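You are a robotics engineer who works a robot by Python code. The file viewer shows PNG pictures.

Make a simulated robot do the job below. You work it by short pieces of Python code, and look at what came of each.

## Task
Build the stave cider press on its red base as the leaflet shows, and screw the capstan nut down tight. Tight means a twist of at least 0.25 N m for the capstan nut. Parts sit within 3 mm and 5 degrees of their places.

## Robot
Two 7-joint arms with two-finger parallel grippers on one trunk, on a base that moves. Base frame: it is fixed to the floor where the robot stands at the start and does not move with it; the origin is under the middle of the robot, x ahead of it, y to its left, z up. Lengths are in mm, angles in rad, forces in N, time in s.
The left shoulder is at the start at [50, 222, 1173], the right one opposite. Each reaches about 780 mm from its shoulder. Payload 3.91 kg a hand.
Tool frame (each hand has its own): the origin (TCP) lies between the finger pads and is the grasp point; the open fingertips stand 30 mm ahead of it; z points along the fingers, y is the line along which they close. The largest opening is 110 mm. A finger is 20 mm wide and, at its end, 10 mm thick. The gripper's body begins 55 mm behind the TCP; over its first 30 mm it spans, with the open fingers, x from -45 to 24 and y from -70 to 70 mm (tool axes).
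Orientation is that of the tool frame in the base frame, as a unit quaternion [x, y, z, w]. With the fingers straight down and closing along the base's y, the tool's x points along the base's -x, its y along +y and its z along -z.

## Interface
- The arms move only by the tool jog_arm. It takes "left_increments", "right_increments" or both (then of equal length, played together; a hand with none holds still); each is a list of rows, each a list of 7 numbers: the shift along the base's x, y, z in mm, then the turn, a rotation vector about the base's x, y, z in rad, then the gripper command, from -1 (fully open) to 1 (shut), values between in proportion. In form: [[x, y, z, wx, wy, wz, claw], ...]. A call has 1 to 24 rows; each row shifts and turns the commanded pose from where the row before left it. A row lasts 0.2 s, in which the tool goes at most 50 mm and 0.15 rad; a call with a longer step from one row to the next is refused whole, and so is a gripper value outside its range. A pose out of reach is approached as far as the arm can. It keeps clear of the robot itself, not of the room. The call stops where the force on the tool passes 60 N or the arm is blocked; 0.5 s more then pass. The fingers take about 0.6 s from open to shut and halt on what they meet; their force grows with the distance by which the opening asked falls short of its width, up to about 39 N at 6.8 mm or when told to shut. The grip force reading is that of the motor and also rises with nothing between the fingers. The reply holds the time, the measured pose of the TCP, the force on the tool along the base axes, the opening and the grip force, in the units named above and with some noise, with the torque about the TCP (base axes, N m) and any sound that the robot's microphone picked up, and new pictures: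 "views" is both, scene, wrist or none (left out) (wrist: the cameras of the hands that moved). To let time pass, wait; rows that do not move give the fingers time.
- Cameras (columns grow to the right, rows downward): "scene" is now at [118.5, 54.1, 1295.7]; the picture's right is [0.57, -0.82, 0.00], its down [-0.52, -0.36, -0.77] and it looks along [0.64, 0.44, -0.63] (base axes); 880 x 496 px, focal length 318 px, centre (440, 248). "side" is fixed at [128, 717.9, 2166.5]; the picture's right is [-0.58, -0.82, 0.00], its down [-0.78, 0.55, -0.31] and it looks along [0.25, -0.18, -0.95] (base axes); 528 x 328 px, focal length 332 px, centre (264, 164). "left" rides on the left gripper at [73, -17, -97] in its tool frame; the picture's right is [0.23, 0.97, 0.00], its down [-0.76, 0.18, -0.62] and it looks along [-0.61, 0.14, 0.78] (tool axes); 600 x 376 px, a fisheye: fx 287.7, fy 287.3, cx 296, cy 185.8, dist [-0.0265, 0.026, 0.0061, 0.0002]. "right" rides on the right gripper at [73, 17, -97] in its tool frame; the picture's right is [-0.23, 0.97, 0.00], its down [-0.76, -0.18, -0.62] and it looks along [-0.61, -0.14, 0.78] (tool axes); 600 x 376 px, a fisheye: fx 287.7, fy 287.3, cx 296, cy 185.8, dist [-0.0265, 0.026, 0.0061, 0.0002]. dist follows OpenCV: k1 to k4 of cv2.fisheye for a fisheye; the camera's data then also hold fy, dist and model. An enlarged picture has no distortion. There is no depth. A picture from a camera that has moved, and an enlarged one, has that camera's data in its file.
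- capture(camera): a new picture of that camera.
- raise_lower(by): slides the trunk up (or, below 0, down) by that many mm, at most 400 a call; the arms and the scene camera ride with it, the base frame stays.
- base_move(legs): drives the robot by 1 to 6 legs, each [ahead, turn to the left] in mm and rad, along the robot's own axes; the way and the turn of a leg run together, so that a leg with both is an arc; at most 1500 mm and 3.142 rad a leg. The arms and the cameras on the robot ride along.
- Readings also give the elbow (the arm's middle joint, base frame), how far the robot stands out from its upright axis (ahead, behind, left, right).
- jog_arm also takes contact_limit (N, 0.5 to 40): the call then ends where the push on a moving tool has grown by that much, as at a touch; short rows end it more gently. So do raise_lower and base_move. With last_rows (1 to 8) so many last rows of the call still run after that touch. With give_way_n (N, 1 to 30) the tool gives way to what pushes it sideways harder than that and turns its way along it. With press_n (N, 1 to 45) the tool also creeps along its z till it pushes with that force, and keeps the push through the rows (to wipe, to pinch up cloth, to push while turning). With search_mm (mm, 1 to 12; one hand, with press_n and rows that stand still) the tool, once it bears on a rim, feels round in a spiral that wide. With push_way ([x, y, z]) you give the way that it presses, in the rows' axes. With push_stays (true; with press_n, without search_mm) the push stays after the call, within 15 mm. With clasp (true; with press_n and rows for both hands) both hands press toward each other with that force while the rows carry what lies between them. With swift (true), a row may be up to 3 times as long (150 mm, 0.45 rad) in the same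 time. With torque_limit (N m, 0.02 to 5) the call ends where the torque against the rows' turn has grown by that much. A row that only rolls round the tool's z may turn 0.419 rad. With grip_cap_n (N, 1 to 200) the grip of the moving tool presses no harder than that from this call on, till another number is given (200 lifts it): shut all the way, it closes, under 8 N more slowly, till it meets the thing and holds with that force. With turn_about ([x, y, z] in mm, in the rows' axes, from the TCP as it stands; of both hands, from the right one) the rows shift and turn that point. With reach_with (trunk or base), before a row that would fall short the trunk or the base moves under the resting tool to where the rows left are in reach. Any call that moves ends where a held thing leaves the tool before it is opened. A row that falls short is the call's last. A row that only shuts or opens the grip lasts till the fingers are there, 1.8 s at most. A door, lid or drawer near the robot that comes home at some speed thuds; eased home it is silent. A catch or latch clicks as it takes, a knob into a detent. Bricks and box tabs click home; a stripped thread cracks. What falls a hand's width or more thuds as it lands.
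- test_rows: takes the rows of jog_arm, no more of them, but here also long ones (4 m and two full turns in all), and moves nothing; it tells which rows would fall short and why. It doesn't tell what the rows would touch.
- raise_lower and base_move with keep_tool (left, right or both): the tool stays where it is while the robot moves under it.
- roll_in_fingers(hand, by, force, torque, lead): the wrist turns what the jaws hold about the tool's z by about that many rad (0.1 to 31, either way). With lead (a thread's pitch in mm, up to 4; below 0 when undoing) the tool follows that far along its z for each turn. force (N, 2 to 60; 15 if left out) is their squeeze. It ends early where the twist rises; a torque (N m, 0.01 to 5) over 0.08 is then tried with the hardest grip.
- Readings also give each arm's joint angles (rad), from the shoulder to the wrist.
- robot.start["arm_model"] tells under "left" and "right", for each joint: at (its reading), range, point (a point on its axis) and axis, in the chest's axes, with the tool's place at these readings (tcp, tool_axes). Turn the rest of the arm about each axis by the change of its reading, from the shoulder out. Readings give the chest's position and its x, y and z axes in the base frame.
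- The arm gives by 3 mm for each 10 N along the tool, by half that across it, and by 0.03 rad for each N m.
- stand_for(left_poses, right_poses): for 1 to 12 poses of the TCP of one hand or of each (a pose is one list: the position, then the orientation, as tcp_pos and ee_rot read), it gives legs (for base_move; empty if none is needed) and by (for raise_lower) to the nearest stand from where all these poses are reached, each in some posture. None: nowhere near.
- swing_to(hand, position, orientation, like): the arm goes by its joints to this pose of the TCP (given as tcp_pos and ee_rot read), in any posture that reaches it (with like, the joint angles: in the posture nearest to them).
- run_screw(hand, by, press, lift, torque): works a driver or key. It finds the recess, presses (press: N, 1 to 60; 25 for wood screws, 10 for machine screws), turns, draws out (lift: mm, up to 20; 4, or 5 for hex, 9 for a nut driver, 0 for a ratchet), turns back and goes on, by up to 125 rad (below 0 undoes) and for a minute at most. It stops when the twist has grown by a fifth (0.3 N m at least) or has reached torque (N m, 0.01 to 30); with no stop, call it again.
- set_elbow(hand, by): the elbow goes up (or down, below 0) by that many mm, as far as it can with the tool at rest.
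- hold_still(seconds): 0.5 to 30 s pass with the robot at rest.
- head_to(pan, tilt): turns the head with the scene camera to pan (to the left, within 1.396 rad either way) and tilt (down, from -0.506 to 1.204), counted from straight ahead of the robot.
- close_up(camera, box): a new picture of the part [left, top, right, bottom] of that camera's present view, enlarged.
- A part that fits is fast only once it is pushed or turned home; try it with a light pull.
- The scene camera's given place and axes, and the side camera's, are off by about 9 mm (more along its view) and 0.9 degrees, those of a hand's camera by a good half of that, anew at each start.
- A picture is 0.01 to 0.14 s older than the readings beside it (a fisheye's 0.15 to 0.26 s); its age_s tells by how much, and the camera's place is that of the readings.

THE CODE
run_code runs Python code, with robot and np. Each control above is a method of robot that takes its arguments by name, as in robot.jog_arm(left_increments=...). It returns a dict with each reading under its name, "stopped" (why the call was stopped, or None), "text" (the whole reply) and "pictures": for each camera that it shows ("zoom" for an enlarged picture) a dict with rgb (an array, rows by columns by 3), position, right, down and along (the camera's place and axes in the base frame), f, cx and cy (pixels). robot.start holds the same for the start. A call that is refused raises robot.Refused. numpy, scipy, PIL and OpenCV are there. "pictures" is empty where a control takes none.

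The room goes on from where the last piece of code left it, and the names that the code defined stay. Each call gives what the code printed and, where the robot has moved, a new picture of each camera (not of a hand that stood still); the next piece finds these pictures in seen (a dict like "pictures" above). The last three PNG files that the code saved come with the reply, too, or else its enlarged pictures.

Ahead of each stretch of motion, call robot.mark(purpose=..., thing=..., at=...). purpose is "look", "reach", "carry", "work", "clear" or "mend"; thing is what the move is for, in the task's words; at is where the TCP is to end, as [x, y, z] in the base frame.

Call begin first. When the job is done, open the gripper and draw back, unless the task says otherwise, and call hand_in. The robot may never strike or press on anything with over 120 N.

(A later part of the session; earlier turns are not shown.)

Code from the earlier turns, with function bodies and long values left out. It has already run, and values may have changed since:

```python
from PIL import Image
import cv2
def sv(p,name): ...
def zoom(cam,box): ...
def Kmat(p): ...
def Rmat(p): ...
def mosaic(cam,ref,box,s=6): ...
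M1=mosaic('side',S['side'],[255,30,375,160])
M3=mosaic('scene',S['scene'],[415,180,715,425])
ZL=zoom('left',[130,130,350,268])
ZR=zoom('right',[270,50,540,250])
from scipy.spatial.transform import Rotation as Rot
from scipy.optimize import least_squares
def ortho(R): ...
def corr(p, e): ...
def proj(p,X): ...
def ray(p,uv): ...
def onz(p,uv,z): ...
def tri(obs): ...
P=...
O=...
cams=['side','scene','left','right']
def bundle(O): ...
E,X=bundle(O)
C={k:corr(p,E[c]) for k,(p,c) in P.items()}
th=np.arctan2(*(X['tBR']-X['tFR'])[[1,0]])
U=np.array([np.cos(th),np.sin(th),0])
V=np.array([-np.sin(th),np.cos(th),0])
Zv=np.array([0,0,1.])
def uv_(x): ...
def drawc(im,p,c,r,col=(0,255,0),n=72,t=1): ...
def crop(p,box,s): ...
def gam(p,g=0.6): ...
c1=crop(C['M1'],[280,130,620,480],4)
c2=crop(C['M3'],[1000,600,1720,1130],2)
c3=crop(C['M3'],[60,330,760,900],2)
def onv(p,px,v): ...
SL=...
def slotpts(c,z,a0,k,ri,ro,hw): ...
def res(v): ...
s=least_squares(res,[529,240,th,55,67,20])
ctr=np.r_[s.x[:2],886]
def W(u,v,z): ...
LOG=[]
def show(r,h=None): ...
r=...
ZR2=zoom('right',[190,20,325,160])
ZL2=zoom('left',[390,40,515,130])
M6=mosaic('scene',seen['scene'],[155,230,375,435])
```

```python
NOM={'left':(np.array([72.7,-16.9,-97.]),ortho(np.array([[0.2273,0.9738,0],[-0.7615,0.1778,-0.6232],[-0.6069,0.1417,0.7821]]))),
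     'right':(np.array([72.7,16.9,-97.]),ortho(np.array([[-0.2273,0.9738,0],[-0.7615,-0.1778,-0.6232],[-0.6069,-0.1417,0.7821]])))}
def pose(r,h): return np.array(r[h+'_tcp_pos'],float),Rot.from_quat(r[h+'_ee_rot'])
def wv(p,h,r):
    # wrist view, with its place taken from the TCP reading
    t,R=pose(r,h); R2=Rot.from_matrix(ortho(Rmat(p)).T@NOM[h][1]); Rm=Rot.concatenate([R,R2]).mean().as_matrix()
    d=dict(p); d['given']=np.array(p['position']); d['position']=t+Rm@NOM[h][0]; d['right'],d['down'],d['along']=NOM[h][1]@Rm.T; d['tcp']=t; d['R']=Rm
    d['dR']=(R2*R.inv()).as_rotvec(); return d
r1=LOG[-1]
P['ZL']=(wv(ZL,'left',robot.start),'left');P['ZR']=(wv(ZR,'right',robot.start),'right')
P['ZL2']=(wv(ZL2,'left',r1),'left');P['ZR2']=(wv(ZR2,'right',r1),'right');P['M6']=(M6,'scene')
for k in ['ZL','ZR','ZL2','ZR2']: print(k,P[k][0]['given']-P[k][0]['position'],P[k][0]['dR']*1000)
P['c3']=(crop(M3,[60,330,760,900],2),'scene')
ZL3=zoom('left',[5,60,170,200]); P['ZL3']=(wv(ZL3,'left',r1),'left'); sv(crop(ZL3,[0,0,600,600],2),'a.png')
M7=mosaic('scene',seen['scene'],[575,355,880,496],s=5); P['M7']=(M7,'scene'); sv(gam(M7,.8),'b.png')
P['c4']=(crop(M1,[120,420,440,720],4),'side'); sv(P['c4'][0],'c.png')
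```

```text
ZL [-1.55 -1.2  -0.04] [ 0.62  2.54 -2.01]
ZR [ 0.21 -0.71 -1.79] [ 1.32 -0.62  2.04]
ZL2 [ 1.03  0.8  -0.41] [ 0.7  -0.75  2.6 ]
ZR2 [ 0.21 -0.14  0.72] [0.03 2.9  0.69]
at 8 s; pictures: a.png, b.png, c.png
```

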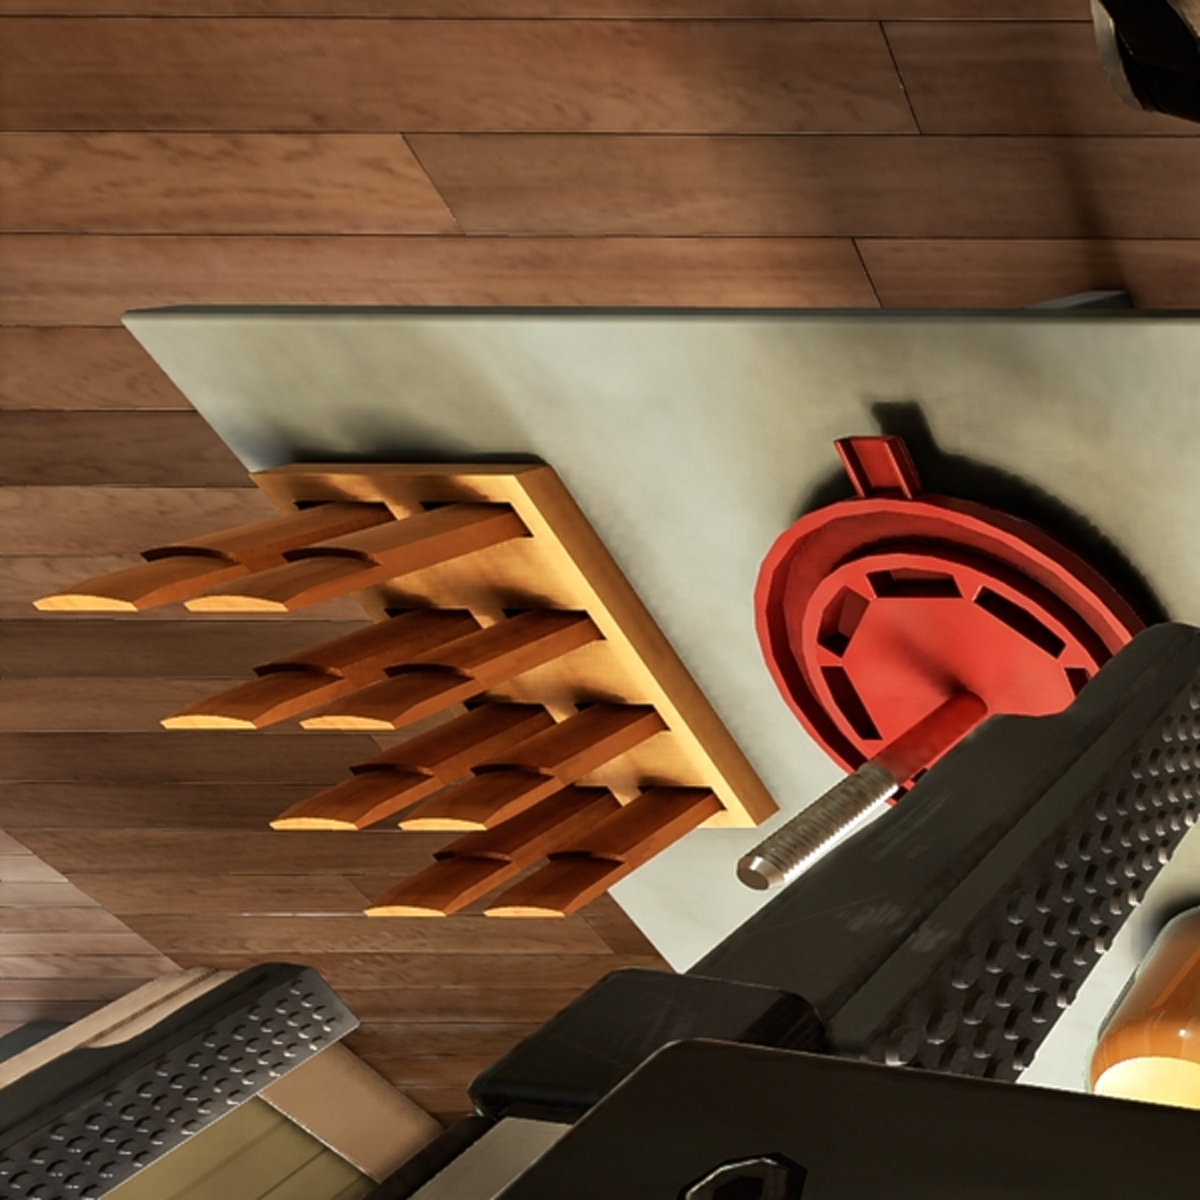

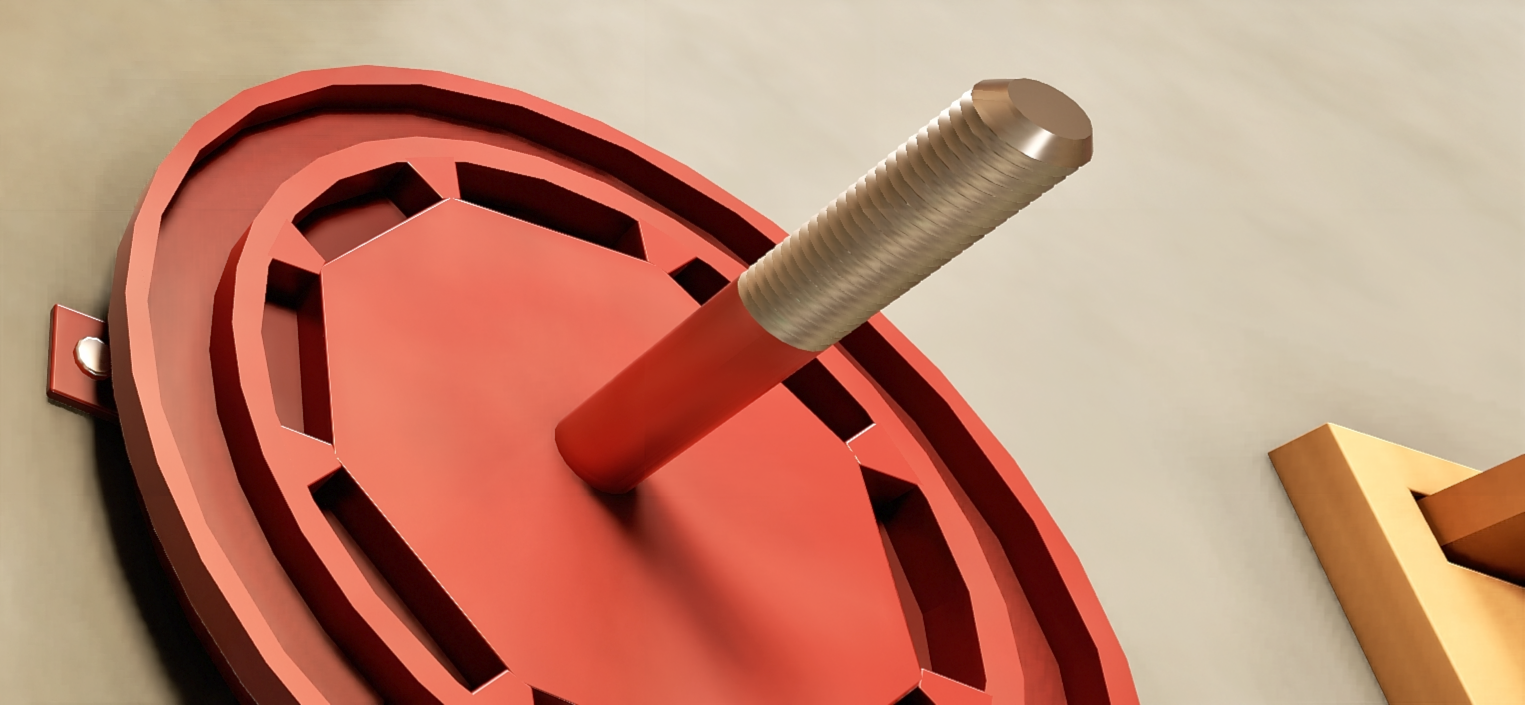

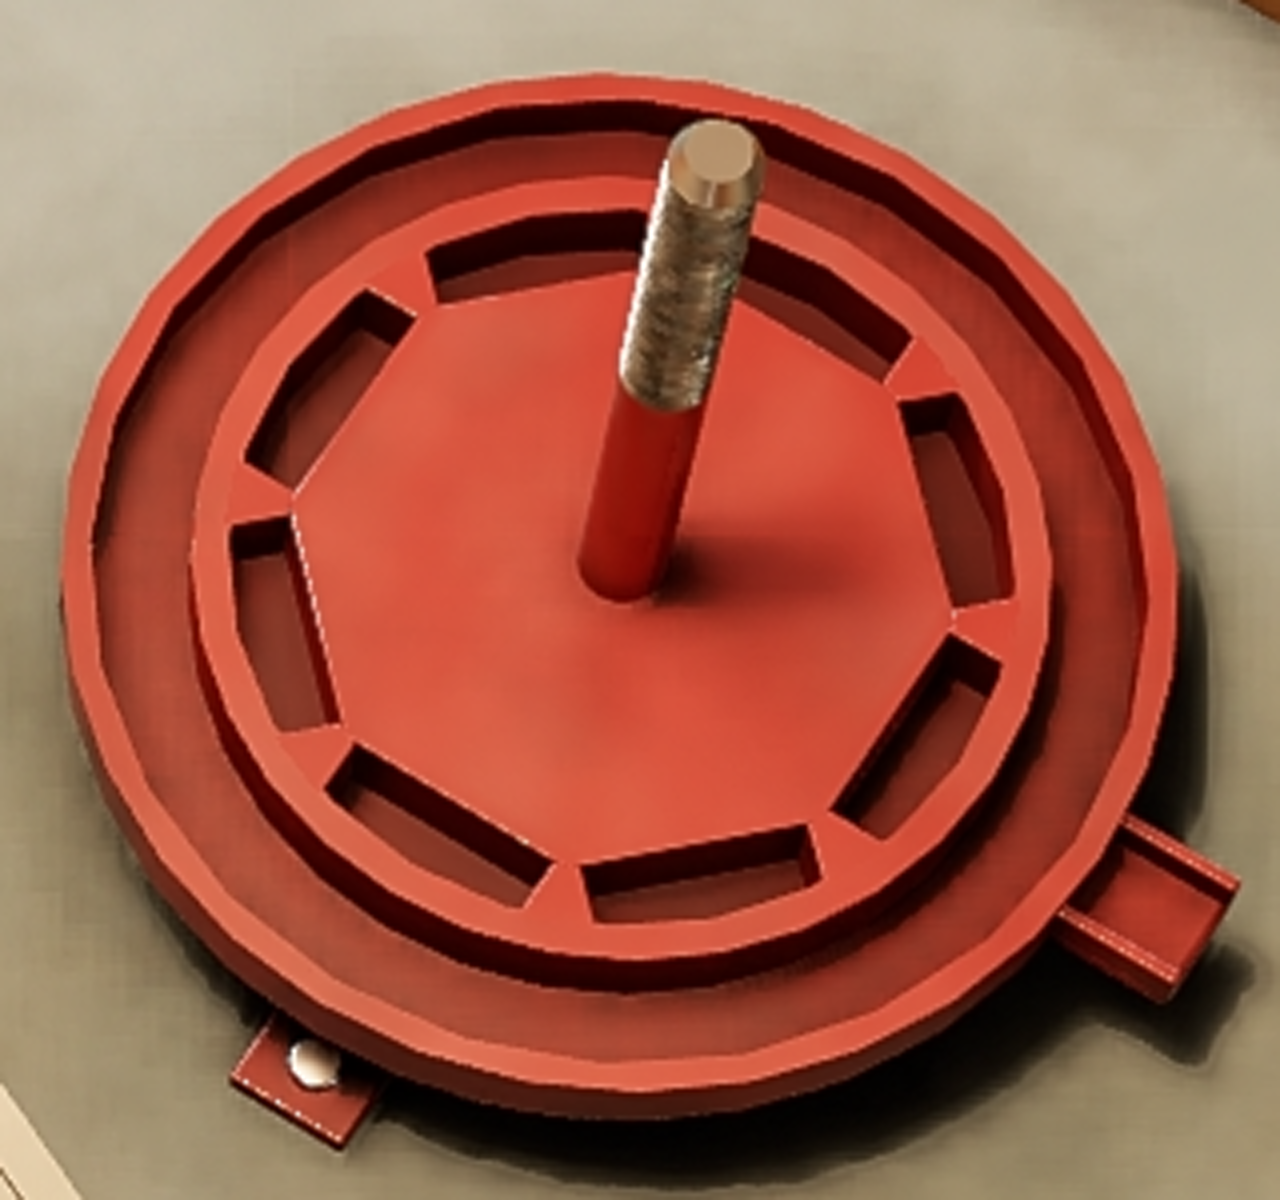

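```python
P['ZL3']=(crop(wv(ZL3,'left',r1),[0,0,600,600],2),'left')
P['c1']=(crop(M1,[280,130,620,480],4),'side');P['c2']=(crop(M3,[1000,600,1720,1130],2),'scene')
OBS=[]  # (view, name, px, sigma)
def add(k,d,s=1.0):
    for n,px in d.items(): OBS.append((k,n,np.array(px,float),s))
def addsl(k,d,s=1.0):
    for i,l in d.items():
        for j,px in enumerate(l):
            if px is not None: OBS.append((k,('sl',i,j),np.array(px,float),s))
for n in ['spin','rackBL','rackFR','plate','spacer','white','ball','nut','leafA','leafP']:
    for k,px in O[n].items(): add(k,{n:px},1.5 if n.startswith(('rack','leaf','white','ball')) else 1)
addsl('c3',SL,2)
addsl('ZR2',{0:[(282,225),(193,274),(266,197),(176,246)],1:[(187,282),(171,374),(159,274),(143,369)],2:[(173,387),(226,466),(151,402),(206,477)],3:[(235,473),(324,501),(230,495),(319,521)],4:[(335,499),(415,466),(343,518),(424,484)],5:[(420,457),(451,372),(444,465),(475,381)],6:[(449,361),(404,268),(473,350),(429,257)],7:[(394,261),(293,225),(402,233),(298,195)]})
add('ZR2',{'spin':(251,567)})
addsl('c4',{0:[(832,809),(950,633),(878,839),(1001,662)],1:[(951,609),(899,402),(1012,601),(956,392)],2:[(885,383),None,(912,337),None],3:[None,(438,304),None,(425,251)],4:[(417,316),(292,491),(367,286),(243,461)],5:[(290,514),(340,724),(230,524),(281,735)],6:[(355,743),(553,863),(323,788),(524,910)],7:[(580,866),(809,824),(594,922),(822,879)]},3)
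add('c4',{'spin':(718,151)},2)
addsl('M7',{7:[(342,465),(509,671),(308,487),(473,693)],6:[(321,273),(333,444),(271,258),(281,426)],5:[(443,199),(326,262),(407,162),(292,222)],4:[(648,261),(460,199),(638,221),(455,162)],3:[(846,442),(668,273),(875,424),(697,257)],2:[(921,669),(859,464),(986,691),(917,484)]},2)
add('M7',{'spin':(1050,109),'rackBL':(1330,424)},1.5)
addsl('ZL3',{0:[(963,598),(876,598),(952,574),(865,573)],1:[(869,600),(842,658),(847,586),(818,643)],2:[(842,666),(882,740),(819,667),(860,740)],7:[(1058,659),(972,602),(1066,644),(981,586)]},2)
add('ZL3',{'spin':(752,877),'rackBL':(757,827),'rackFL':(514,474),'rackFR':(249,473)},2)
addsl('ZL',{0:[(431,261),(383,265),None,None]});addsl('ZR',{0:[(344,236),(299,260),None,None]})
add('c1',{'rackFL':(968,1307)},4);add('c2',{'rackFL':(81,757)},2)
# stave top corners on the flat side: ('st',row,col,0=left/1=right)
def addst(k,d,s):
    for (i,j),l in d.items():
        for m,px in enumerate(l):
            if px is not None: OBS.append((k,('st',i,j,m),np.array(px,float),s))
addst('ZL3',{(0,0):[(289,612),(189,611)],(0,1):[(139,610),(38,610)],(1,0):[(395,729),(304,728)],(1,1):[(257,728),(165,728)],(2,0):[(488,829),(403,829)],(2,1):[(360,829),(273,828)],(3,0):[(567,917),(487,916)],(3,1):[(447,916),(367,916)]},2)
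addst('M3',{(0,0):[(1213,641),(1393,671)],(0,1):[(1491,686.5),(1681,717.5)],(1,0):[(1177,499),(1341,524)],(1,1):[(1432,537),(1605,564)],(2,0):[(1147,379),(1298,400)],(2,1):[(1381,411),(1540,433)],(3,0):[(1120,275),(1260,293)],(3,1):[(1338,303),None]},1.2)
addst('c1',{(0,0):[(1003,893),None],(0,1):[(1173,641),(1282,480)],(1,0):[(742,748),None],(1,1):[(913,500),(1024,340)],(2,0):[(483,604),None],(2,1):[(657,358),(768,201)],(3,0):[(229,462),(342,307)],(3,1):[(403,219),(515,63)]},3)
add('ZL2',{'spacer':(111.5,305),'plate':(460,413)})
add('M6',{'spacer':(604,767),'plate':(200,351),'nut':(621,105),'ball':(506,92),'white':(1116,1036)},1.5)
def gid(k): return (P[k][1],)+tuple(np.round(P[k][0]['position'],2))
def modelpt(n,B,Rk):
    if n=='spin': return np.array([B[0],B[1],B[2]+B[7]])
    if n[0]=='sl': return slotpts(B[:2],B[2],B[3],n[1],*B[4:7])[n[2]]
    if n[0]=='st':
        a=Rk[3];u=np.array([np.cos(a),np.sin(a),0]);v=np.array([-np.sin(a),np.cos(a),0])
        return Rk[:3]+u*n[1]*Rk[4]-v*n[2]*Rk[5]+v*(Rk[6]/2)*(1-2*n[3])
B=np.array([528,241,886,th,55.5,66.1,20.6,151.]);Rk=np.r_[W(503,-175.5,962),th,52,60,39.5]
def bundle2(verbose=True):
    global E,B,Rk,X,G,C
    free=sorted({n for k,n,_,_ in OBS if isinstance(n,str) and n!='spin'})
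    gs=sorted({gid(k) for k,_,_,_ in OBS if P[k][1]!='side'}); ks=sorted({k for k,_,_,_ in OBS})
    X0=np.array([X[n] if n in X else tri([(P[k][0],px) for k,m,px,_ in OBS if m==n]) for n in free])
    def un(v):
        return dict(zip(cams,v[:24].reshape(4,6))),v[24:32],v[32:39],dict(zip(gs,v[39:39+6*len(gs)].reshape(-1,6))),dict(zip(free,v[39+6*len(gs):].reshape(-1,3)))
    byk={k:[o for o in OBS if o[0]==k] for k in ks}; names={o[1] for o in OBS}
    def res(v):
        E,B,Rk,G,X=un(v); r=[]; pt={n:(X[n] if n in X else modelpt(n,B,Rk)) for n in names}
        for k in ks:
            c=corr(P[k][0],E[P[k][1]]+G.get(gid(k),0))
            r.append(((proj(c,np.array([pt[o[1]] for o in byk[k]]))-np.array([o[2] for o in byk[k]]))/np.array([o[3] for o in byk[k]])[:,None]).ravel())
        for c in cams:
            s=1 if c in('side','scene') else .55
            r+=[E[c][:3]/(np.array([5,5,8])*s),E[c][3:]/(0.009*s)]
        for g in gs: r+=[G[g][:3]/0.4,G[g][3:]/0.0012]
        return np.concatenate(r+[f(E) for f in EXTRA])
    s=least_squares(res,np.r_[np.concatenate([E[c] for c in cams]),B,Rk,np.zeros(6*len(gs)),X0.ravel()],x_scale='jac',loss='soft_l1',f_scale=2,max_nfev=25)
    E,B,Rk,G,Xn=un(s.x); X.update(Xn); sd=np.sqrt(np.diag(np.linalg.inv(s.jac.T@s.jac))); sE,sB,sR,_,_=un(sd)
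    C={k:corr(p,E[c]+G.get(gid(k),0)) for k,(p,c) in P.items()}
    print('rms',np.sqrt(np.mean(s.fun**2)),'max',np.abs(s.fun).max())
    print('base',uv_(B[:3]),np.degrees(B[3]-th),B[4:],'sd',sB[:3]);print('rack',uv_(Rk[:3]),np.degrees(Rk[3]-th),Rk[4:],'sd',sR[:3])
    for c in cams: print(c,E[c][:3],np.degrees(E[c][3:]),'sd',sE[c][:3],np.degrees(sE[c][3:]))
    if verbose:
        for n in free: print(n,uv_(X[n]))
        for g in gs: print(g[0],G[g][:3],G[g][3:]*1000)
EXTRA=[]
bundle2()
```

```text
rms 0.5853708320386416 max 4.286708556914789
base [581.98  41.44 888.6 ] 0.5123846043843396 [ 55.5   66.26  20.56 152.01] sd [2.74 2.11 3.09]
rack [ 506.91 -174.32  965.63] 0.5085864936029847 [51.97 60.02 39.12] sd [2.86 2.24 3.03]
side [ 3.75 -2.03 -6.63] [-0.22  0.23  0.04] sd [2.7  2.57 3.03] [0.09 0.09 0.11]
scene [ 0.02 -2.75  6.9 ] [-0.24  0.29  0.31] sd [2.09 2.08 2.92] [0.08 0.11 0.09]
left [-1.92 -0.54  4.77] [ 0.07  0.13 -0.16] sd [1.86 1.88 3.11] [0.12 0.11 0.11]
right [ 0.79 -1.15 -4.9 ] [ 0.33 -0.33  0.26] sd [1.99 1.94 3.23] [0.13 0.13 0.11]
ball [668.82 865.78 862.86]
leafA [ 664.57  223.17 1107.3 ]
leafP [ 891.41  217.22 1107.82]
nut [672.2  809.58 871.43]
plate [517.81 785.18 906.43]
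rackBL [ 676.17 -141.17  862.34]
rackFL [ 480.61 -142.49  862.17]
rackFR [ 481.78 -265.73  862.81]
spacer [467.33 583.89 900.16]
white [465.77 443.47 888.8 ]
left [-0.1  -0.07 -0.03] [-0.26  0.6   0.05]
left [0.06 0.06 0.06] [ 0.33 -0.45 -0.22]
right [ 0.11 -0.07 -0.19] [-0.18 -0.88  0.51]
right [-0.1   0.04  0.15] [ 0.48  0.54 -0.26]
scene [0.04 0.04 0.09] [-0.27 -0.08  0.12]
scene [-0.04 -0.06 -0.07] [ 0.2   0.17 -0.03]
at 8 s; pictures: none, as the robot has not moved
```

```python
from scipy.interpolate import PchipInterpolator
def RT(psi,t=0.):
    a=np.radians(psi)+th;t=np.radians(t);h=np.array([np.cos(a),np.sin(a),0])
    z=np.sin(t)*h-np.cos(t)*Zv;x=np.cos(t)*h+np.sin(t)*Zv
    return Rot.from_matrix(np.c_[x,np.cross(z,x),z])
PSI={'left':-192.,'right':168.};GW={'left':110.,'right':110.}
def cur(h):
    t,R=pose(LOG[-1],h);m=R.as_matrix();y=uv_(m[:,1]);psi=np.degrees(np.arctan2(y[1],y[0]))+90
    psi+=360*np.round((PSI[h]-psi)/360);tl=np.degrees(np.arctan2(m[2,0],-m[2,2]))
    return np.r_[uv_(t),psi,tl,GW[h]]
def dense(h,wps,rnd):
    Q=np.array([cur(h)]+[list(w) for w in wps],float)
    pts=[Q[0]]
    for i in range(1,len(Q)-1):
        la=np.linalg.norm(Q[i,:3]-Q[i-1,:3]);lb=np.linalg.norm(Q[i+1,:3]-Q[i,:3]);rr=rnd[i-1] if hasattr(rnd,'__len__') else rnd
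        a=Q[i]+(Q[i-1]-Q[i])*min(.5,rr/max(la,1e-6));b=Q[i]+(Q[i+1]-Q[i])*min(.5,rr/max(lb,1e-6))
        pts+=[(1-s)**2*a+2*s*(1-s)*Q[i]+s*s*b for s in np.linspace(0,1,15)]
    pts.append(Q[-1]);return np.array(pts)
def plan(h,wps,v=42,w=0.14,rnd=50,n=None,ease=True,extra=None):
    D=dense(h,wps,rnd);d=np.diff(D,axis=0)
    cost=np.maximum(np.linalg.norm(d[:,:3],axis=1)/v,np.radians(np.hypot(d[:,3],d[:,4]))/w)+1e-9
    s=np.r_[0,np.cumsum(cost)]
    if n is None: n=max(1,int(np.ceil(s[-1]+(1.5 if ease else 0))))
    wt=np.ones(n)
    if ease and n>=4: wt[0]=.5;wt[-1]=.3;wt[-2]=.7
    elif ease and n>=2: wt[-1]=.5
    ss=np.r_[0,np.cumsum(wt)]/wt.sum()*s[-1]
    Q=np.array([np.interp(ss,s,D[:,i]) for i in range(6)]).T
    R0=pose(LOG[-1],h)[1];e0=(RT(*Q[0,3:5]).inv()*R0).as_rotvec();e1=np.zeros(3) if extra is None else np.array(extra)
    Rs=[RT(*q[3:5])*Rot.from_rotvec(e0*(1-i/n)+e1*i/n) for i,q in enumerate(Q)]
    rows=[[*W(*(Q[i+1,:3]-Q[i,:3])),*(Rs[i+1]*Rs[i].inv()).as_rotvec(),float(np.clip(1-Q[i+1,5]/55,-1,1))] for i in range(n)]
    return [[float(x) for x in r] for r in rows],Q
def go(h,wps,v=42,w=0.14,rnd=50,n=None,ease=True,extra=None,tail=0,**kw):
    rows,Q=plan(h,wps,v,w,rnd,n,ease,extra); rows+=[[0,0,0,0,0,0,rows[-1][6]]]*tail
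    for i in range(0,len(rows),24):
        r=robot.jog_arm(**{h+'_increments':rows[i:i+24]},**kw); PSI[h]=Q[min(i+24,len(Q)-1),3];GW[h]=Q[min(i+24,len(Q)-1),5]
        if r['stopped']: break
    print(len(rows),'rows');show(r,h);other(r);return r
def other(r):
    for l in r['text'].split('\n'):
        if not l.startswith(('t:','left_tcp','left_ee','left_con','left_ft','left_grip','left_fin','left_joi','left_elb','right_tcp','right_ee','right_con','right_ft','right_grip','right_fin','right_joi','right_elb','trunk tr','robot x','stands','chest','head')): print('  >>',l)
def at(p,psi,t,g):  # TCP (uvz) that puts the tool point z=+g on p
    return np.array(p,float)-g*uv_(RT(psi,t).as_matrix()[:,2])
pl=uv_(X['plate']);Gp=pl-[0,0,20]
rl,Ql=plan('left',[[430,560,1170,-90,10,95],[*at(Gp+[0,0,20],20,45,75),20,45,75]],w=0.149,rnd=100,ease=False)
rr,Qr=plan('right',[[600,-60,1150,120,0,70],[658,-174,1050,90,0,34]],n=len(rl))
print(len(rl));print(robot.test_rows(left_increments=rl[:24],right_increments=rr[:24])['text'])
```

```text
26
left hand would fall short: row 21, 22, 23, 24 (row 21: joint 2, 6 at its end (1 is at the shoulder); short by 8.0 mm and 0.052 rad; another posture of the arm reaches the last pose; with reach_with the robot looks for a place from which the rows are in reach)
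at 8 s; pictures: scene, side
```

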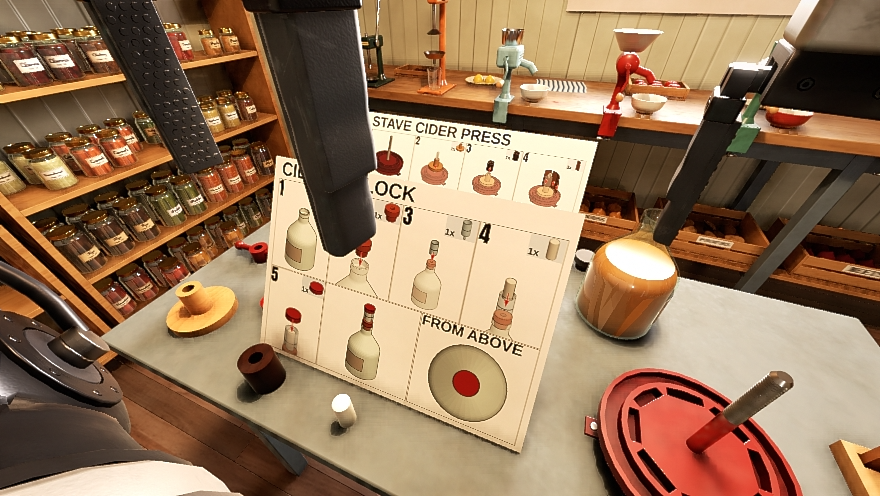

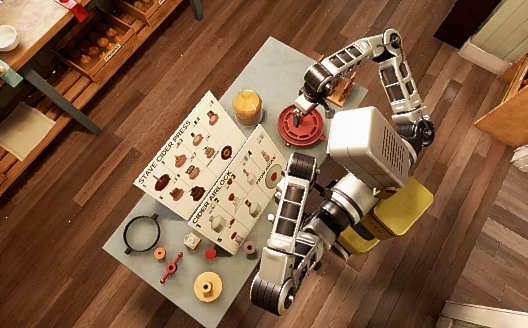

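```python
AM=robot.start['arm_model']
def rod(a,t):
    K=np.array([[0,-a[2],a[1]],[a[2],0,-a[0]],[-a[1],a[0],0]]);return np.eye(3)+np.sin(t)*K+(1-np.cos(t))*K@K
AMn={h:dict(at=np.array(m['at']),pt=np.array(m['point']),ax=np.array(m['axis'])/np.linalg.norm(m['axis'],axis=1)[:,None],tcp=np.array(m['tcp']),R=ortho(np.array(m['tool_axes']).T),rg=np.array(m['range'])) for h,m in AM.items()}
def fk(h,q):
    m=AMn[h];R=np.eye(3);t=np.zeros(3);pts=[];axs=[]
    for i in range(7):
        pts.append(R@m['pt'][i]+t);axs.append(R@m['ax'][i]);Ri=rod(m['ax'][i],q[i]-m['at'][i]);t=t+R@(m['pt'][i]-Ri@m['pt'][i]);R=R@Ri
    return R@m['tcp']+t,R@m['R'],np.array(pts),np.array(axs)
def chest(r=None):
    r=r or LOG[-1];return np.array(r['chest position']),ortho(np.array(r['chest axes']).T)
def mkchest(u,v,hd,z=1172): return W(u,v,z),Rot.from_euler('z',np.radians(hd)+th).as_matrix()
def ik(h,p,R,q0,ch,it=60):
    cp,cR=ch;p=cR.T@(p-cp);R=cR.T@R;q=np.array(q0,float);rg=AMn[h]['rg']
    for _ in range(it):
        t,Rc,pts,axs=fk(h,q);e=np.r_[(p-t)/300,Rot.from_matrix(R@Rc.T).as_rotvec()]
        if np.abs(e).max()<3e-4: return q
        J=np.r_[np.cross(axs,t-pts).T/300,axs.T];dq=J.T@np.linalg.solve(J@J.T+1e-3*np.eye(6),e);dq*=min(1,.5/np.abs(dq).max());q=np.clip(q+dq,rg[:,0],rg[:,1])
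    return None
def sols(h,uvz,psi,t,ch=None,N=40,pr=3,R=None):
    ch=ch or chest();rg=AMn[h]['rg'];rs=np.random.RandomState(0);out=[]
    for _ in range(N):
        q=ik(h,W(*uvz),RT(psi,t).as_matrix() if R is None else R,rs.uniform(rg[:,0],rg[:,1])*.7,ch)
        if q is not None: out.append((np.minimum(q-rg[:,0],rg[:,1]-q).min(),q,uv_(ch[0]+ch[1]@fk(h,q)[2][3])))
    out.sort(key=lambda o:-o[0])
    for o in out[:pr]: print('   m %.2f'%o[0],o[1],o[2].round())
    return out
for psi,t in [(20,45),(45,45),(70,45),(0,45),(-30,45),(-90,-45),(-120,-45),(-60,-45),(-60,0)]:
    print('plate',psi,t);sols('left',at(Gp,psi,t,12),psi,t)
for psi,t in [(-30,45),(-60,45),(-90,45),(-180,-45),(-150,-45)]:
    for z in (935,1105): print('press',psi,t,z);sols('left',at([582,41,z],psi,t,12),psi,t,pr=2)
for psi,t in [(-90,0),(0,0),(-180,0)]:
    print('spacer',psi,t);sols('left',[467,584,890],psi,t,pr=2)
```

```text
plate 20 45
   m 0.49 [ 2.39  0.91  1.96  2.02 -0.99 -1.07  0.41] [ 471.  648. 1290.]
   m 0.49 [ 2.3   0.89  1.99  2.02 -0.97 -1.13  0.45] [ 486.  640. 1282.]
   m 0.44 [ 0.07  2.13 -1.55  2.02 -1.06 -0.66  0.08] [ 349.  691. 1312.]
plate 45 45
   m 0.35 [ 2.34  0.8   2.13  2.16 -0.45 -0.94  0.42] [ 493.  622. 1301.]
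   m 0.35 [ 2.45  0.85  2.1   2.16 -0.44 -0.9   0.32] [ 474.  635. 1308.]
   m 0.35 [ 1.69  0.45  2.15  2.16 -0.44 -1.23  1.08] [ 587.  518. 1192.]
plate 70 45
   m 0.35 [ 1.55  0.14  2.12  2.17 -0.34 -0.84  1.67] [ 600.  428. 1157.]
   m 0.35 [-0.29  0.21  0.97  2.17 -0.07 -1.49 -2.54] [248. 524. 894.]
   m 0.35 [-0.66  0.49  0.84  2.17  0.12 -1.48 -2.08] [191. 612. 962.]
plate 0 45
   m 0.62 [ 2.34  0.98  1.91  1.84 -1.33 -1.21  0.41] [ 467.  660. 1273.]
   m 0.57 [ 2.06  0.91  1.99  1.83 -1.21 -1.38  0.47] [ 504.  641. 1243.]
   m 0.51 [-0.41  0.33  1.39  1.84  1.12 -1.5   2.34] [222. 567. 919.]
plate -30 45
   m 0.58 [-0.1   1.99 -1.52  1.49 -2.18 -1.06  0.53] [ 372.  704. 1273.]
   m 0.57 [-0.26  1.99 -1.45  1.49 -2.08 -1.11  0.49] [ 390.  699. 1271.]
   m 0.51 [ 0.19  1.99 -1.66  1.49 -2.35 -0.96  0.62] [ 341.  710. 1272.]
plate -90 -45
   m 0.44 [ 0.15  0.05  1.04  2.07 -0.58 -1.52  0.54] [361. 451. 880.]
   m 0.44 [ 0.11  0.07  1.01  2.07 -0.56 -1.55  0.58] [352. 460. 879.]
   m 0.43 [ 0.06  0.1   0.98  2.07 -0.53 -1.58  0.63] [340. 472. 879.]
plate -120 -45
   m 0.33 [ 0.89 -0.05  1.77  2.18 -0.28 -1.27 -0.89] [527. 389. 981.]
   m 0.33 [ 0.86 -0.05  1.75  2.18 -0.28 -1.27 -0.87] [522. 388. 975.]
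   m 0.33 [ 0.33 -0.06  1.41  2.18 -0.14 -1.39 -0.31] [399. 413. 891.]
plate -60 -45
   m 0.46 [ 1.55  0.06  2.04  1.81 -2.11 -0.47  0.92] [ 599.  403. 1158.]
   m 0.44 [ 0.51  0.04  1.12  1.81 -1.13 -1.54  0.86] [458. 430. 918.]
   m 0.44 [ 0.52  0.04  1.13  1.81  2.    1.53 -2.29] [460. 428. 919.]
plate -60 0
   m 0.68 [ 1.54  0.43  1.83  1.67 -1.51 -1.33  0.2 ] [ 589.  514. 1158.]
   m 0.56 [ 0.9   2.   -1.51  1.67 -1.33  1.   -1.23] [ 280.  722. 1239.]
   m 0.52 [ 0.41  2.04 -1.27  1.67  2.08 -0.79  1.81] [ 319.  708. 1283.]
press -30 45 935
   m 0.33 [ 0.95  0.06 -1.4   1.92  0.23 -1.68 -1.9 ] [ 541.  378. 1001.]
   m 0.32 [ 0.89  0.05 -1.35  1.92  0.18 -1.69 -1.96] [530. 377. 987.]
press -30 45 1105
   m 0.46 [ 2.11  0.05 -1.74  1.94  1.23 -1.28 -1.43] [ 553.  374. 1324.]
   m 0.32 [ 1.67  0.05 -1.39  1.94 -2.2   1.69  1.49] [ 591.  365. 1205.]
press -60 45 935
   m 0.52 [ 1.19  0.31 -1.54  1.99  0.59 -1.13 -2.19] [ 581.  444. 1065.]
   m 0.52 [ 1.47  0.28 -1.8   1.99  0.63 -0.98 -1.93] [ 599.  433. 1137.]
press -60 45 1105
   m 0.50 [ 2.24  0.24 -1.93  2.01 -1.82  0.69  1.21] [ 542.  433. 1350.]
   m 0.50 [ 1.7   0.3  -1.43  2.01 -2.01  1.2   0.99] [ 598.  438. 1213.]
press -90 45 935
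   m 0.67 [ 1.09  0.38 -1.34  1.84 -2.01  0.93  0.02] [ 569.  470. 1044.]
   m 0.67 [ 1.21  0.4  -1.48  1.84 -1.97  0.83  0.08] [ 581.  472. 1073.]
press -90 45 1105
   m 0.65 [ 1.46  0.35 -1.19  1.86 -1.68  1.15  0.14] [ 599.  454. 1148.]
   m 0.65 [ 1.59  0.39 -1.34  1.86 -1.59  1.02  0.15] [ 599.  464. 1182.]
press -180 -45 935
   m 0.19 [ 1.5  -0.21 -1.83  1.66  0.81 -1.76  2.12] [ 564.  292. 1147.]
   m 0.05 [ 0.57 -0.3  -1.13  1.66  2.74  1.96 -1.97] [434. 296. 942.]
press -180 -45 1105
   m 0.00 [ 1.71 -0.19 -1.43  1.68 -2.16  2.01 -1.25] [ 565.  299. 1216.]
   m 0.00 [ 1.71 -0.19 -1.43  1.68  0.98 -2.01  1.89] [ 565.  299. 1216.]
press -150 -45 935
press -150 -45 1105
   m 0.00 [ 1.96 -0.39 -1.66  1.28 -1.74  2.01 -0.88] [ 517.  251. 1272.]
   m 0.00 [ 1.96 -0.39 -1.66  1.28  1.41 -2.01  2.27] [ 517.  251. 1272.]
spacer -90 0
   m 0.09 [ 2.34  2.47 -2.34  2.43 -2.12  1.87 -1.25] [ 198.  657. 1006.]
   m 0.09 [ 1.23 -0.29  1.77  2.43 -1.14 -1.63 -0.37] [ 555.  309. 1071.]
spacer 0 0
   m 0.09 [-1.04  0.84  0.87  2.43 -2.01  1.65  0.44] [ 199.  691. 1065.]
   m 0.09 [-0.75  0.64  0.79  2.43 -2.15  1.92  0.29] [199. 647. 993.]
spacer -180 0
   m 0.09 [-0.75  0.64  0.79  2.43 -2.14  1.91 -2.85] [199. 647. 994.]
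   m 0.09 [-0.14  2.27 -0.89  2.43 -1.82  0.39 -2.21] [ 389.  657. 1348.]
at 8 s; pictures: none, as the robot has not moved
```

```python
ch=chest();ch=(ch[0]+[0,0,55],ch[1])
def near(h,uvz,psi,t,q0,ch=None,R=None):
    ch=ch or chest();q=ik(h,W(*uvz),RT(psi,t).as_matrix() if R is None else R,q0,ch,150)
    if q is None: print('  none');return None
    print('  q',q,'elbow',uv_(ch[0]+ch[1]@fk(h,q)[2][3]).round());return q
def sim(h,q0,q1,ch,n=9):
    for s in np.linspace(0,1,n):
        t,R,pts,_=fk(h,np.array(q0)*(1-s)+s*np.array(q1));print('   ',uv_(ch[0]+ch[1]@t).round(),'wrist',uv_(ch[0]+ch[1]@pts[5]).round(),'elb',uv_(ch[0]+ch[1]@pts[3]).round())
q0=LOG[-1]['left_joint angles']
for psi in (-20,-40):
  for qi in ([1.2,2.1,-1.4,1.7,0.3,0.9,-2.0],[1.8,2.1,-1.2,1.7,0.3,0.9,-2.0]):
    print(psi);q=near('left',at(Gp+[0,0,50],psi,45,80),psi,45,qi,ch)
    if q is not None: sim('left',q0,q,ch,7); near('left',at(Gp,psi,45,12),psi,45,q,ch)
```

```text
-20
  q [ 0.96  2.3  -1.94  1.63  0.11  0.76 -2.  ] elbow [ 200.  694. 1326.]
    [ 433.  390. 1298.] wrist [ 433.  390. 1488.] elb [ 335.  654. 1424.]
    [ 478.  396. 1293.] wrist [ 506.  451. 1473.] elb [ 315.  661. 1418.]
    [ 536.  434. 1282.] wrist [ 552.  543. 1437.] elb [ 294.  670. 1407.]
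    [ 586.  510. 1252.] wrist [ 558.  648. 1379.] elb [ 271.  678. 1392.]
    [ 602.  615. 1192.] wrist [ 520.  746. 1302.] elb [ 247.  686. 1373.]
    [ 564.  724. 1102.] wrist [ 443.  818. 1214.] elb [ 223.  692. 1351.]
    [465. 805. 993.] wrist [ 338.  850. 1127.] elb [ 200.  694. 1326.]
  q [ 1.25  2.05 -2.24  1.5   0.19  0.6  -2.13] elbow [ 241.  723. 1254.]
-20
  q [ 1.25  2.38 -1.94  1.63 -0.33  0.79 -1.68] elbow [ 158.  687. 1283.]
    [ 433.  390. 1298.] wrist [ 433.  390. 1488.] elb [ 335.  654. 1424.]
    [ 485.  405. 1299.] wrist [ 493.  451. 1483.] elb [ 305.  661. 1419.]
    [ 541.  457. 1293.] wrist [ 528.  545. 1461.] elb [ 273.  669. 1406.]
    [ 581.  545. 1268.] wrist [ 528.  653. 1415.] elb [ 241.  677. 1386.]
    [ 585.  653. 1212.] wrist [ 490.  754. 1341.] elb [ 210.  684. 1358.]
    [ 545.  750. 1118.] wrist [ 423.  825. 1242.] elb [ 182.  688. 1323.]
    [465. 805. 993.] wrist [ 338.  850. 1127.] elb [ 158.  687. 1283.]
  q [ 1.54  2.17 -2.27  1.5  -0.3   0.61 -1.78] elbow [ 203.  713. 1219.]
-40
  q [ 1.03  2.13 -1.93  1.3  -0.06  1.13 -2.08] elbow [ 236.  715. 1294.]
    [ 433.  390. 1298.] wrist [ 433.  390. 1488.] elb [ 335.  654. 1424.]
    [ 486.  410. 1306.] wrist [ 510.  465. 1486.] elb [ 316.  666. 1411.]
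    [ 544.  463. 1298.] wrist [ 559.  571. 1453.] elb [ 298.  679. 1394.]
    [ 589.  549. 1262.] wrist [ 569.  687. 1391.] elb [ 281.  692. 1373.]
    [ 598.  652. 1193.] wrist [ 536.  791. 1306.] elb [ 264.  702. 1348.]
    [ 561.  749. 1098.] wrist [ 466.  867. 1212.] elb [ 249.  710. 1321.]
    [474. 822. 993.] wrist [ 372.  908. 1127.] elb [ 236.  715. 1294.]
  q [ 1.25  1.91 -2.27  1.25  0.08  0.95 -2.22] elbow [ 280.  729. 1242.]
-40
  q [ 1.41  2.21 -1.93  1.3  -0.47  1.2  -1.83] elbow [ 197.  711. 1246.]
    [ 433.  390. 1298.] wrist [ 433.  390. 1488.] elb [ 335.  654. 1424.]
    [ 489.  420. 1314.] wrist [ 492.  467. 1499.] elb [ 303.  666. 1412.]
    [ 542.  488. 1316.] wrist [ 526.  576. 1484.] elb [ 273.  680. 1391.]
    [ 575.  586. 1289.] wrist [ 526.  696. 1436.] elb [ 247.  692. 1363.]
    [ 575.  691. 1222.] wrist [ 494.  803. 1353.] elb [ 224.  702. 1328.]
    [ 540.  776. 1119.] wrist [ 438.  876. 1244.] elb [ 208.  708. 1288.]
    [474. 822. 993.] wrist [ 372.  908. 1127.] elb [ 197.  711. 1246.]
  q [ 1.67  2.07 -2.33  1.25 -0.41  0.98 -1.94] elbow [ 235.  721. 1200.]
at 8 s; pictures: none, as the robot has not moved
```

```python
robot.mark(purpose='reach',thing='pressing plate',at=W(*at(Gp,-30,45,12)).tolist())
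r=robot.raise_lower(by=55);show(r);other(r)
tp=at(Gp+[0,0,25],-30,45,75)
q=near('left',tp,-30,45,[1.9,2.1,-1.3,1.6,0.3,0.9,-2.0])
r=robot.swing_to(hand='left',position=W(*tp).tolist(),orientation=RT(-30,45).as_quat().tolist(),like=q.tolist());PSI['left']=-30;show(r,'left');other(r);print(tp)
```

```text
t 9.0 stopped None robot [111.7, 281.3, 0.151] chest [114.6, 282.7, 1229.7]
left uvz [ 431.99  388.46 1298.4 ] x [-0.977, 0.213, 0.002] z [-0.002, -0.001, -1.0] F [ 0.48 -0.71 -0.5 ] T [ 0.    0.   -0.04] w 110.1 g 0.1
   q [0.147, 2.244, 0.843, 2.231, -0.422, 1.726, -2.112] elbow [ 335.57  654.23 1426.8 ]
right uvz [ 534.84  132.13 1252.4 ] x [-0.977, 0.213, -0.002] z [0.002, -0.001, -1.0] F [-0.04 -0.09  0.2 ] T [-0.    0.02 -0.02] w 110.0 g 0.1
   q [2.046, 0.319, -1.382, 1.717, -1.059, 1.813, -1.635] elbow [ 440.8 -130.9 1361.7]
  q [ 1.44  2.27 -2.04  1.42 -0.44  0.97 -1.77] elbow [ 179.  702. 1244.]
t 14.2 stopped None robot [111.7, 281.3, 0.151] chest [115.1, 283.3, 1227.8]
left uvz [471.56 812.14 963.3 ] x [0.611, -0.356, 0.708] z [0.614, -0.352, -0.707] F [-0.15  0.16  0.1 ] T [-0.   -0.01  0.01] w 110.1 g 0.0
   q [1.415, 2.271, -2.03, 1.431, -0.414, 0.96, -1.785] elbow [ 179.39  703.4  1246.  ]
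[471.88 811.7  964.46]
at 14 s; pictures: scene, right, left, side
```

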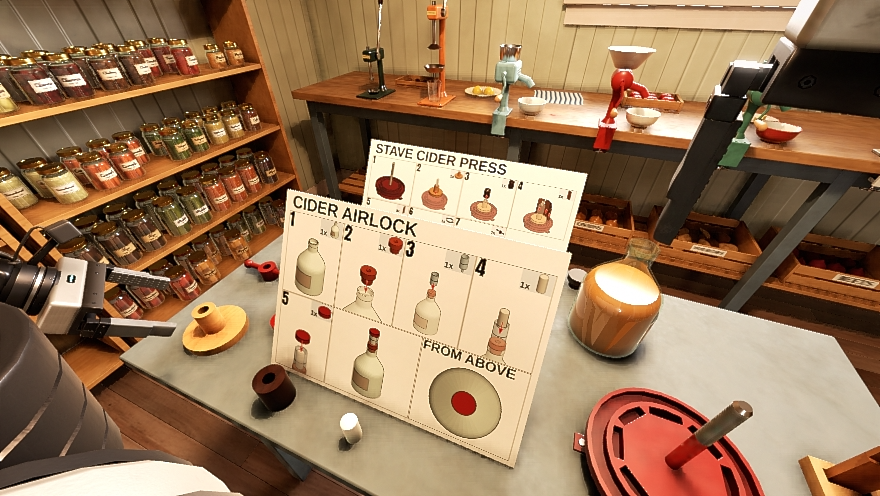

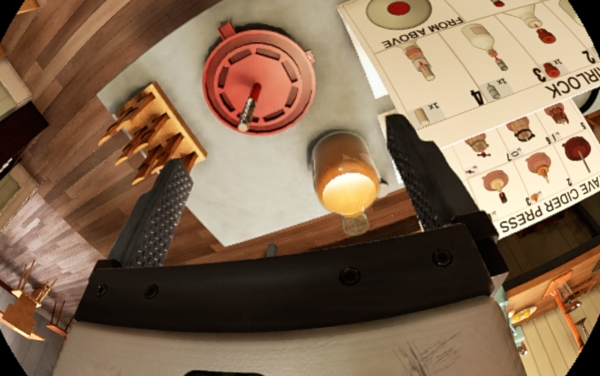

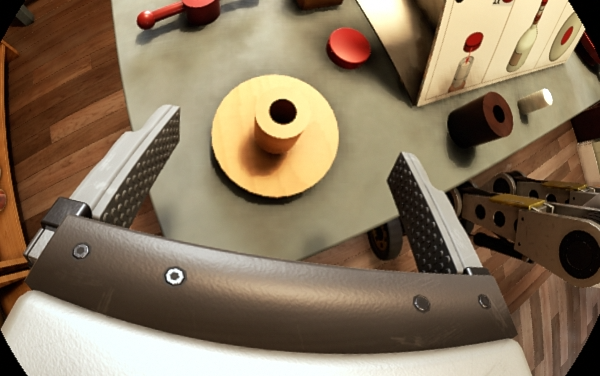

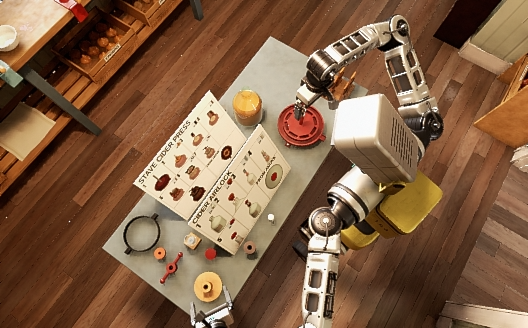

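```python
def wz(h,box,name=None):
    p=wv(zoom(h,box),h,LOG[-1])
    if name: P[name]=(p,h)
    return p
a=wz('left',[205,65,345,205],'L4');c=corr(a,E['left']);im=a['rgb'].copy()
drawc(im,c,X['plate'],9.2);drawc(im,c,X['plate'],20);drawc(im,c,X['plate']-[0,0,50],54);Image.fromarray(im).save('a.png')
b=wz('left',[430,70,560,160],'L5');sv(gam(b,.7),'b.png')
M8=mosaic('scene',seen['scene'],[70,245,310,425],s=5);P['M8']=(M8,'scene');c=corr(M8,E['scene']);im=gam(M8,.7)['rgb'].copy()
def poly(im,c,pts,col=(0,255,0),closed=True):
    cv2.polylines(im,[((proj(c,np.array(pts))-0.5)*16).astype(np.int32)],closed,col,1,cv2.LINE_AA,4)
def fingers(im,c,h,r=None):
    r=r or LOG[-1];t,R=pose(r,h);w=r[h+'_gripper_width']/2
    for s in (1,-1): poly(im,c,[t+R.apply([x,s*w,z]) for x,z in [(-10,-30),(-10,30),(10,30),(10,-30)]],(0,255,255))
fingers(im,c,'left');drawc(im,c,X['plate'],9.2);drawc(im,c,X['plate'],20);drawc(im,c,X['plate']-[0,0,50],54);drawc(im,c,X['plate']-[0,0,66],54);drawc(im,c,X['spacer'],24);drawc(im,c,X['spacer']-[0,0,60],24)
Image.fromarray(im).save('c.png')
```

```text
at 14 s; pictures: a.png, b.png, c.png
```

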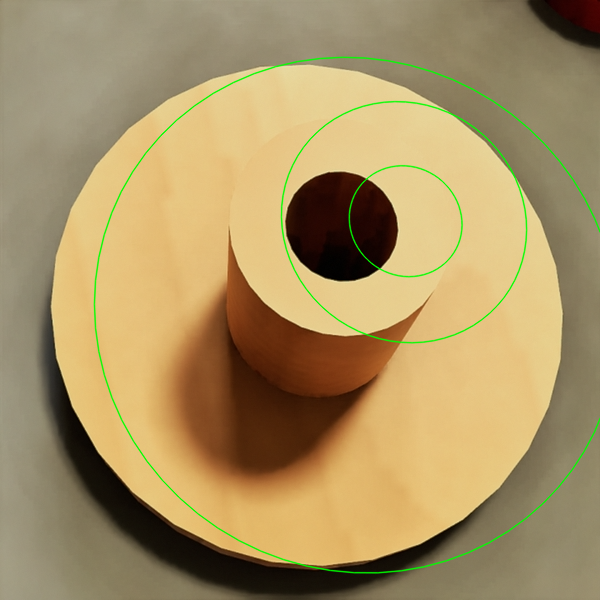

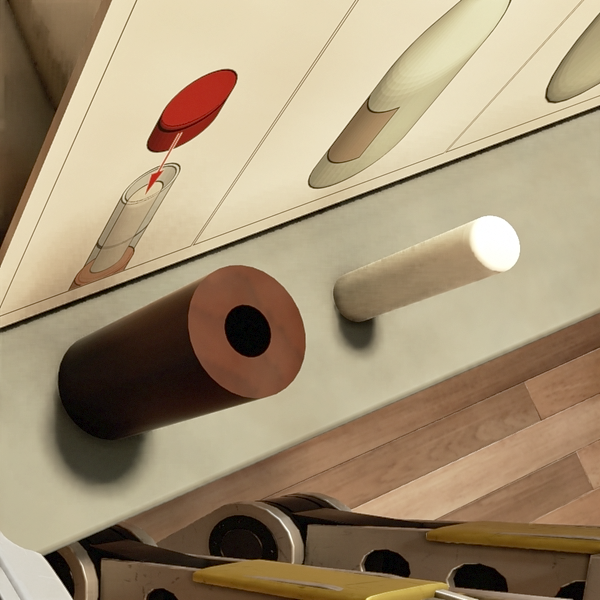

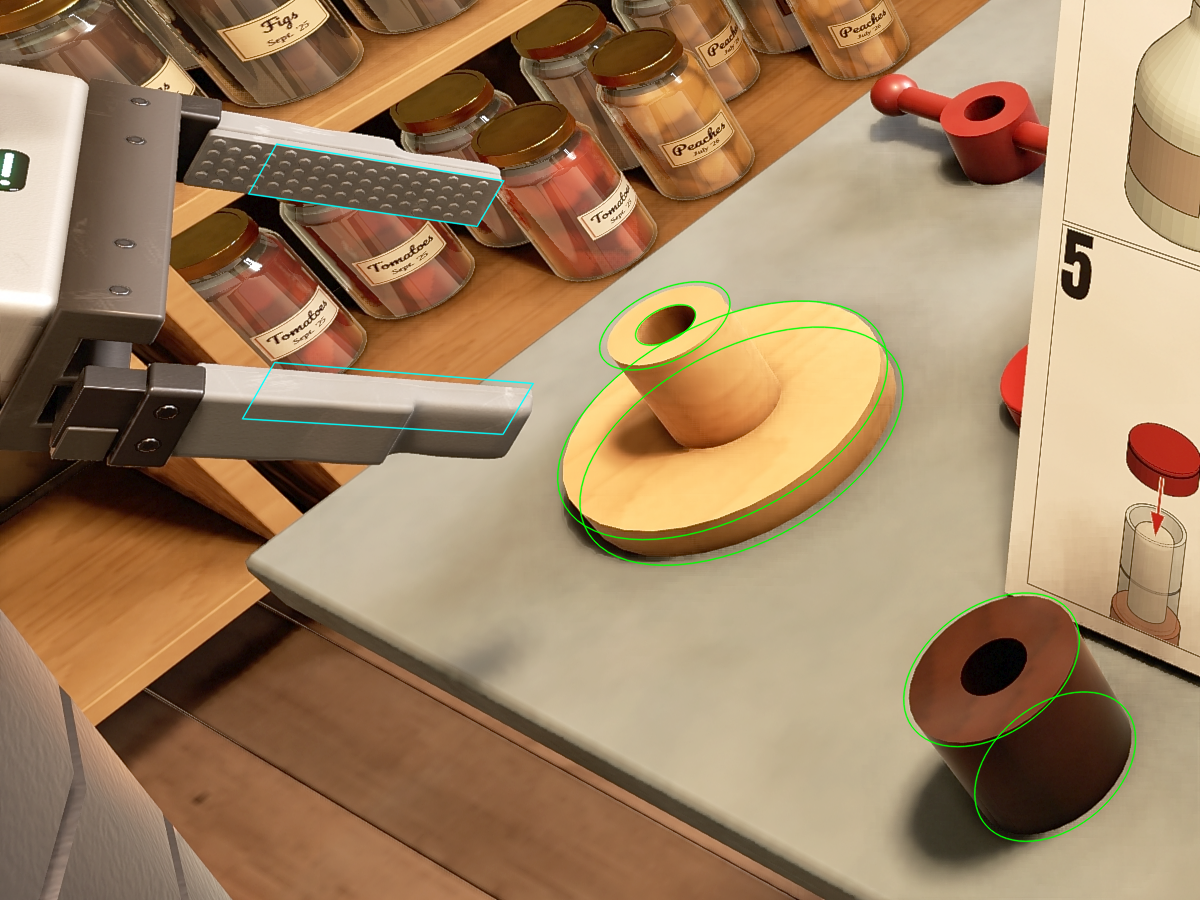

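```python
FZ={}
ims=[]
for h,boxes in [('left',[[90,90,210,230],[370,140,480,280]]),('right',[[110,140,220,280],[370,100,490,240]])]:
    row=[]
    for i,bx in enumerate(boxes):
        p=crop(wz(h,bx),[0,0,600,600],1.5);FZ[h,i]=p;im=gam(p,.55)['rgb'].copy();fingers(im,corr(p,E[h]),h);row.append(im)
    Image.fromarray(np.hstack(row)).save(h+'.png')
```

```text
at 14 s; pictures: left.png, right.png
```

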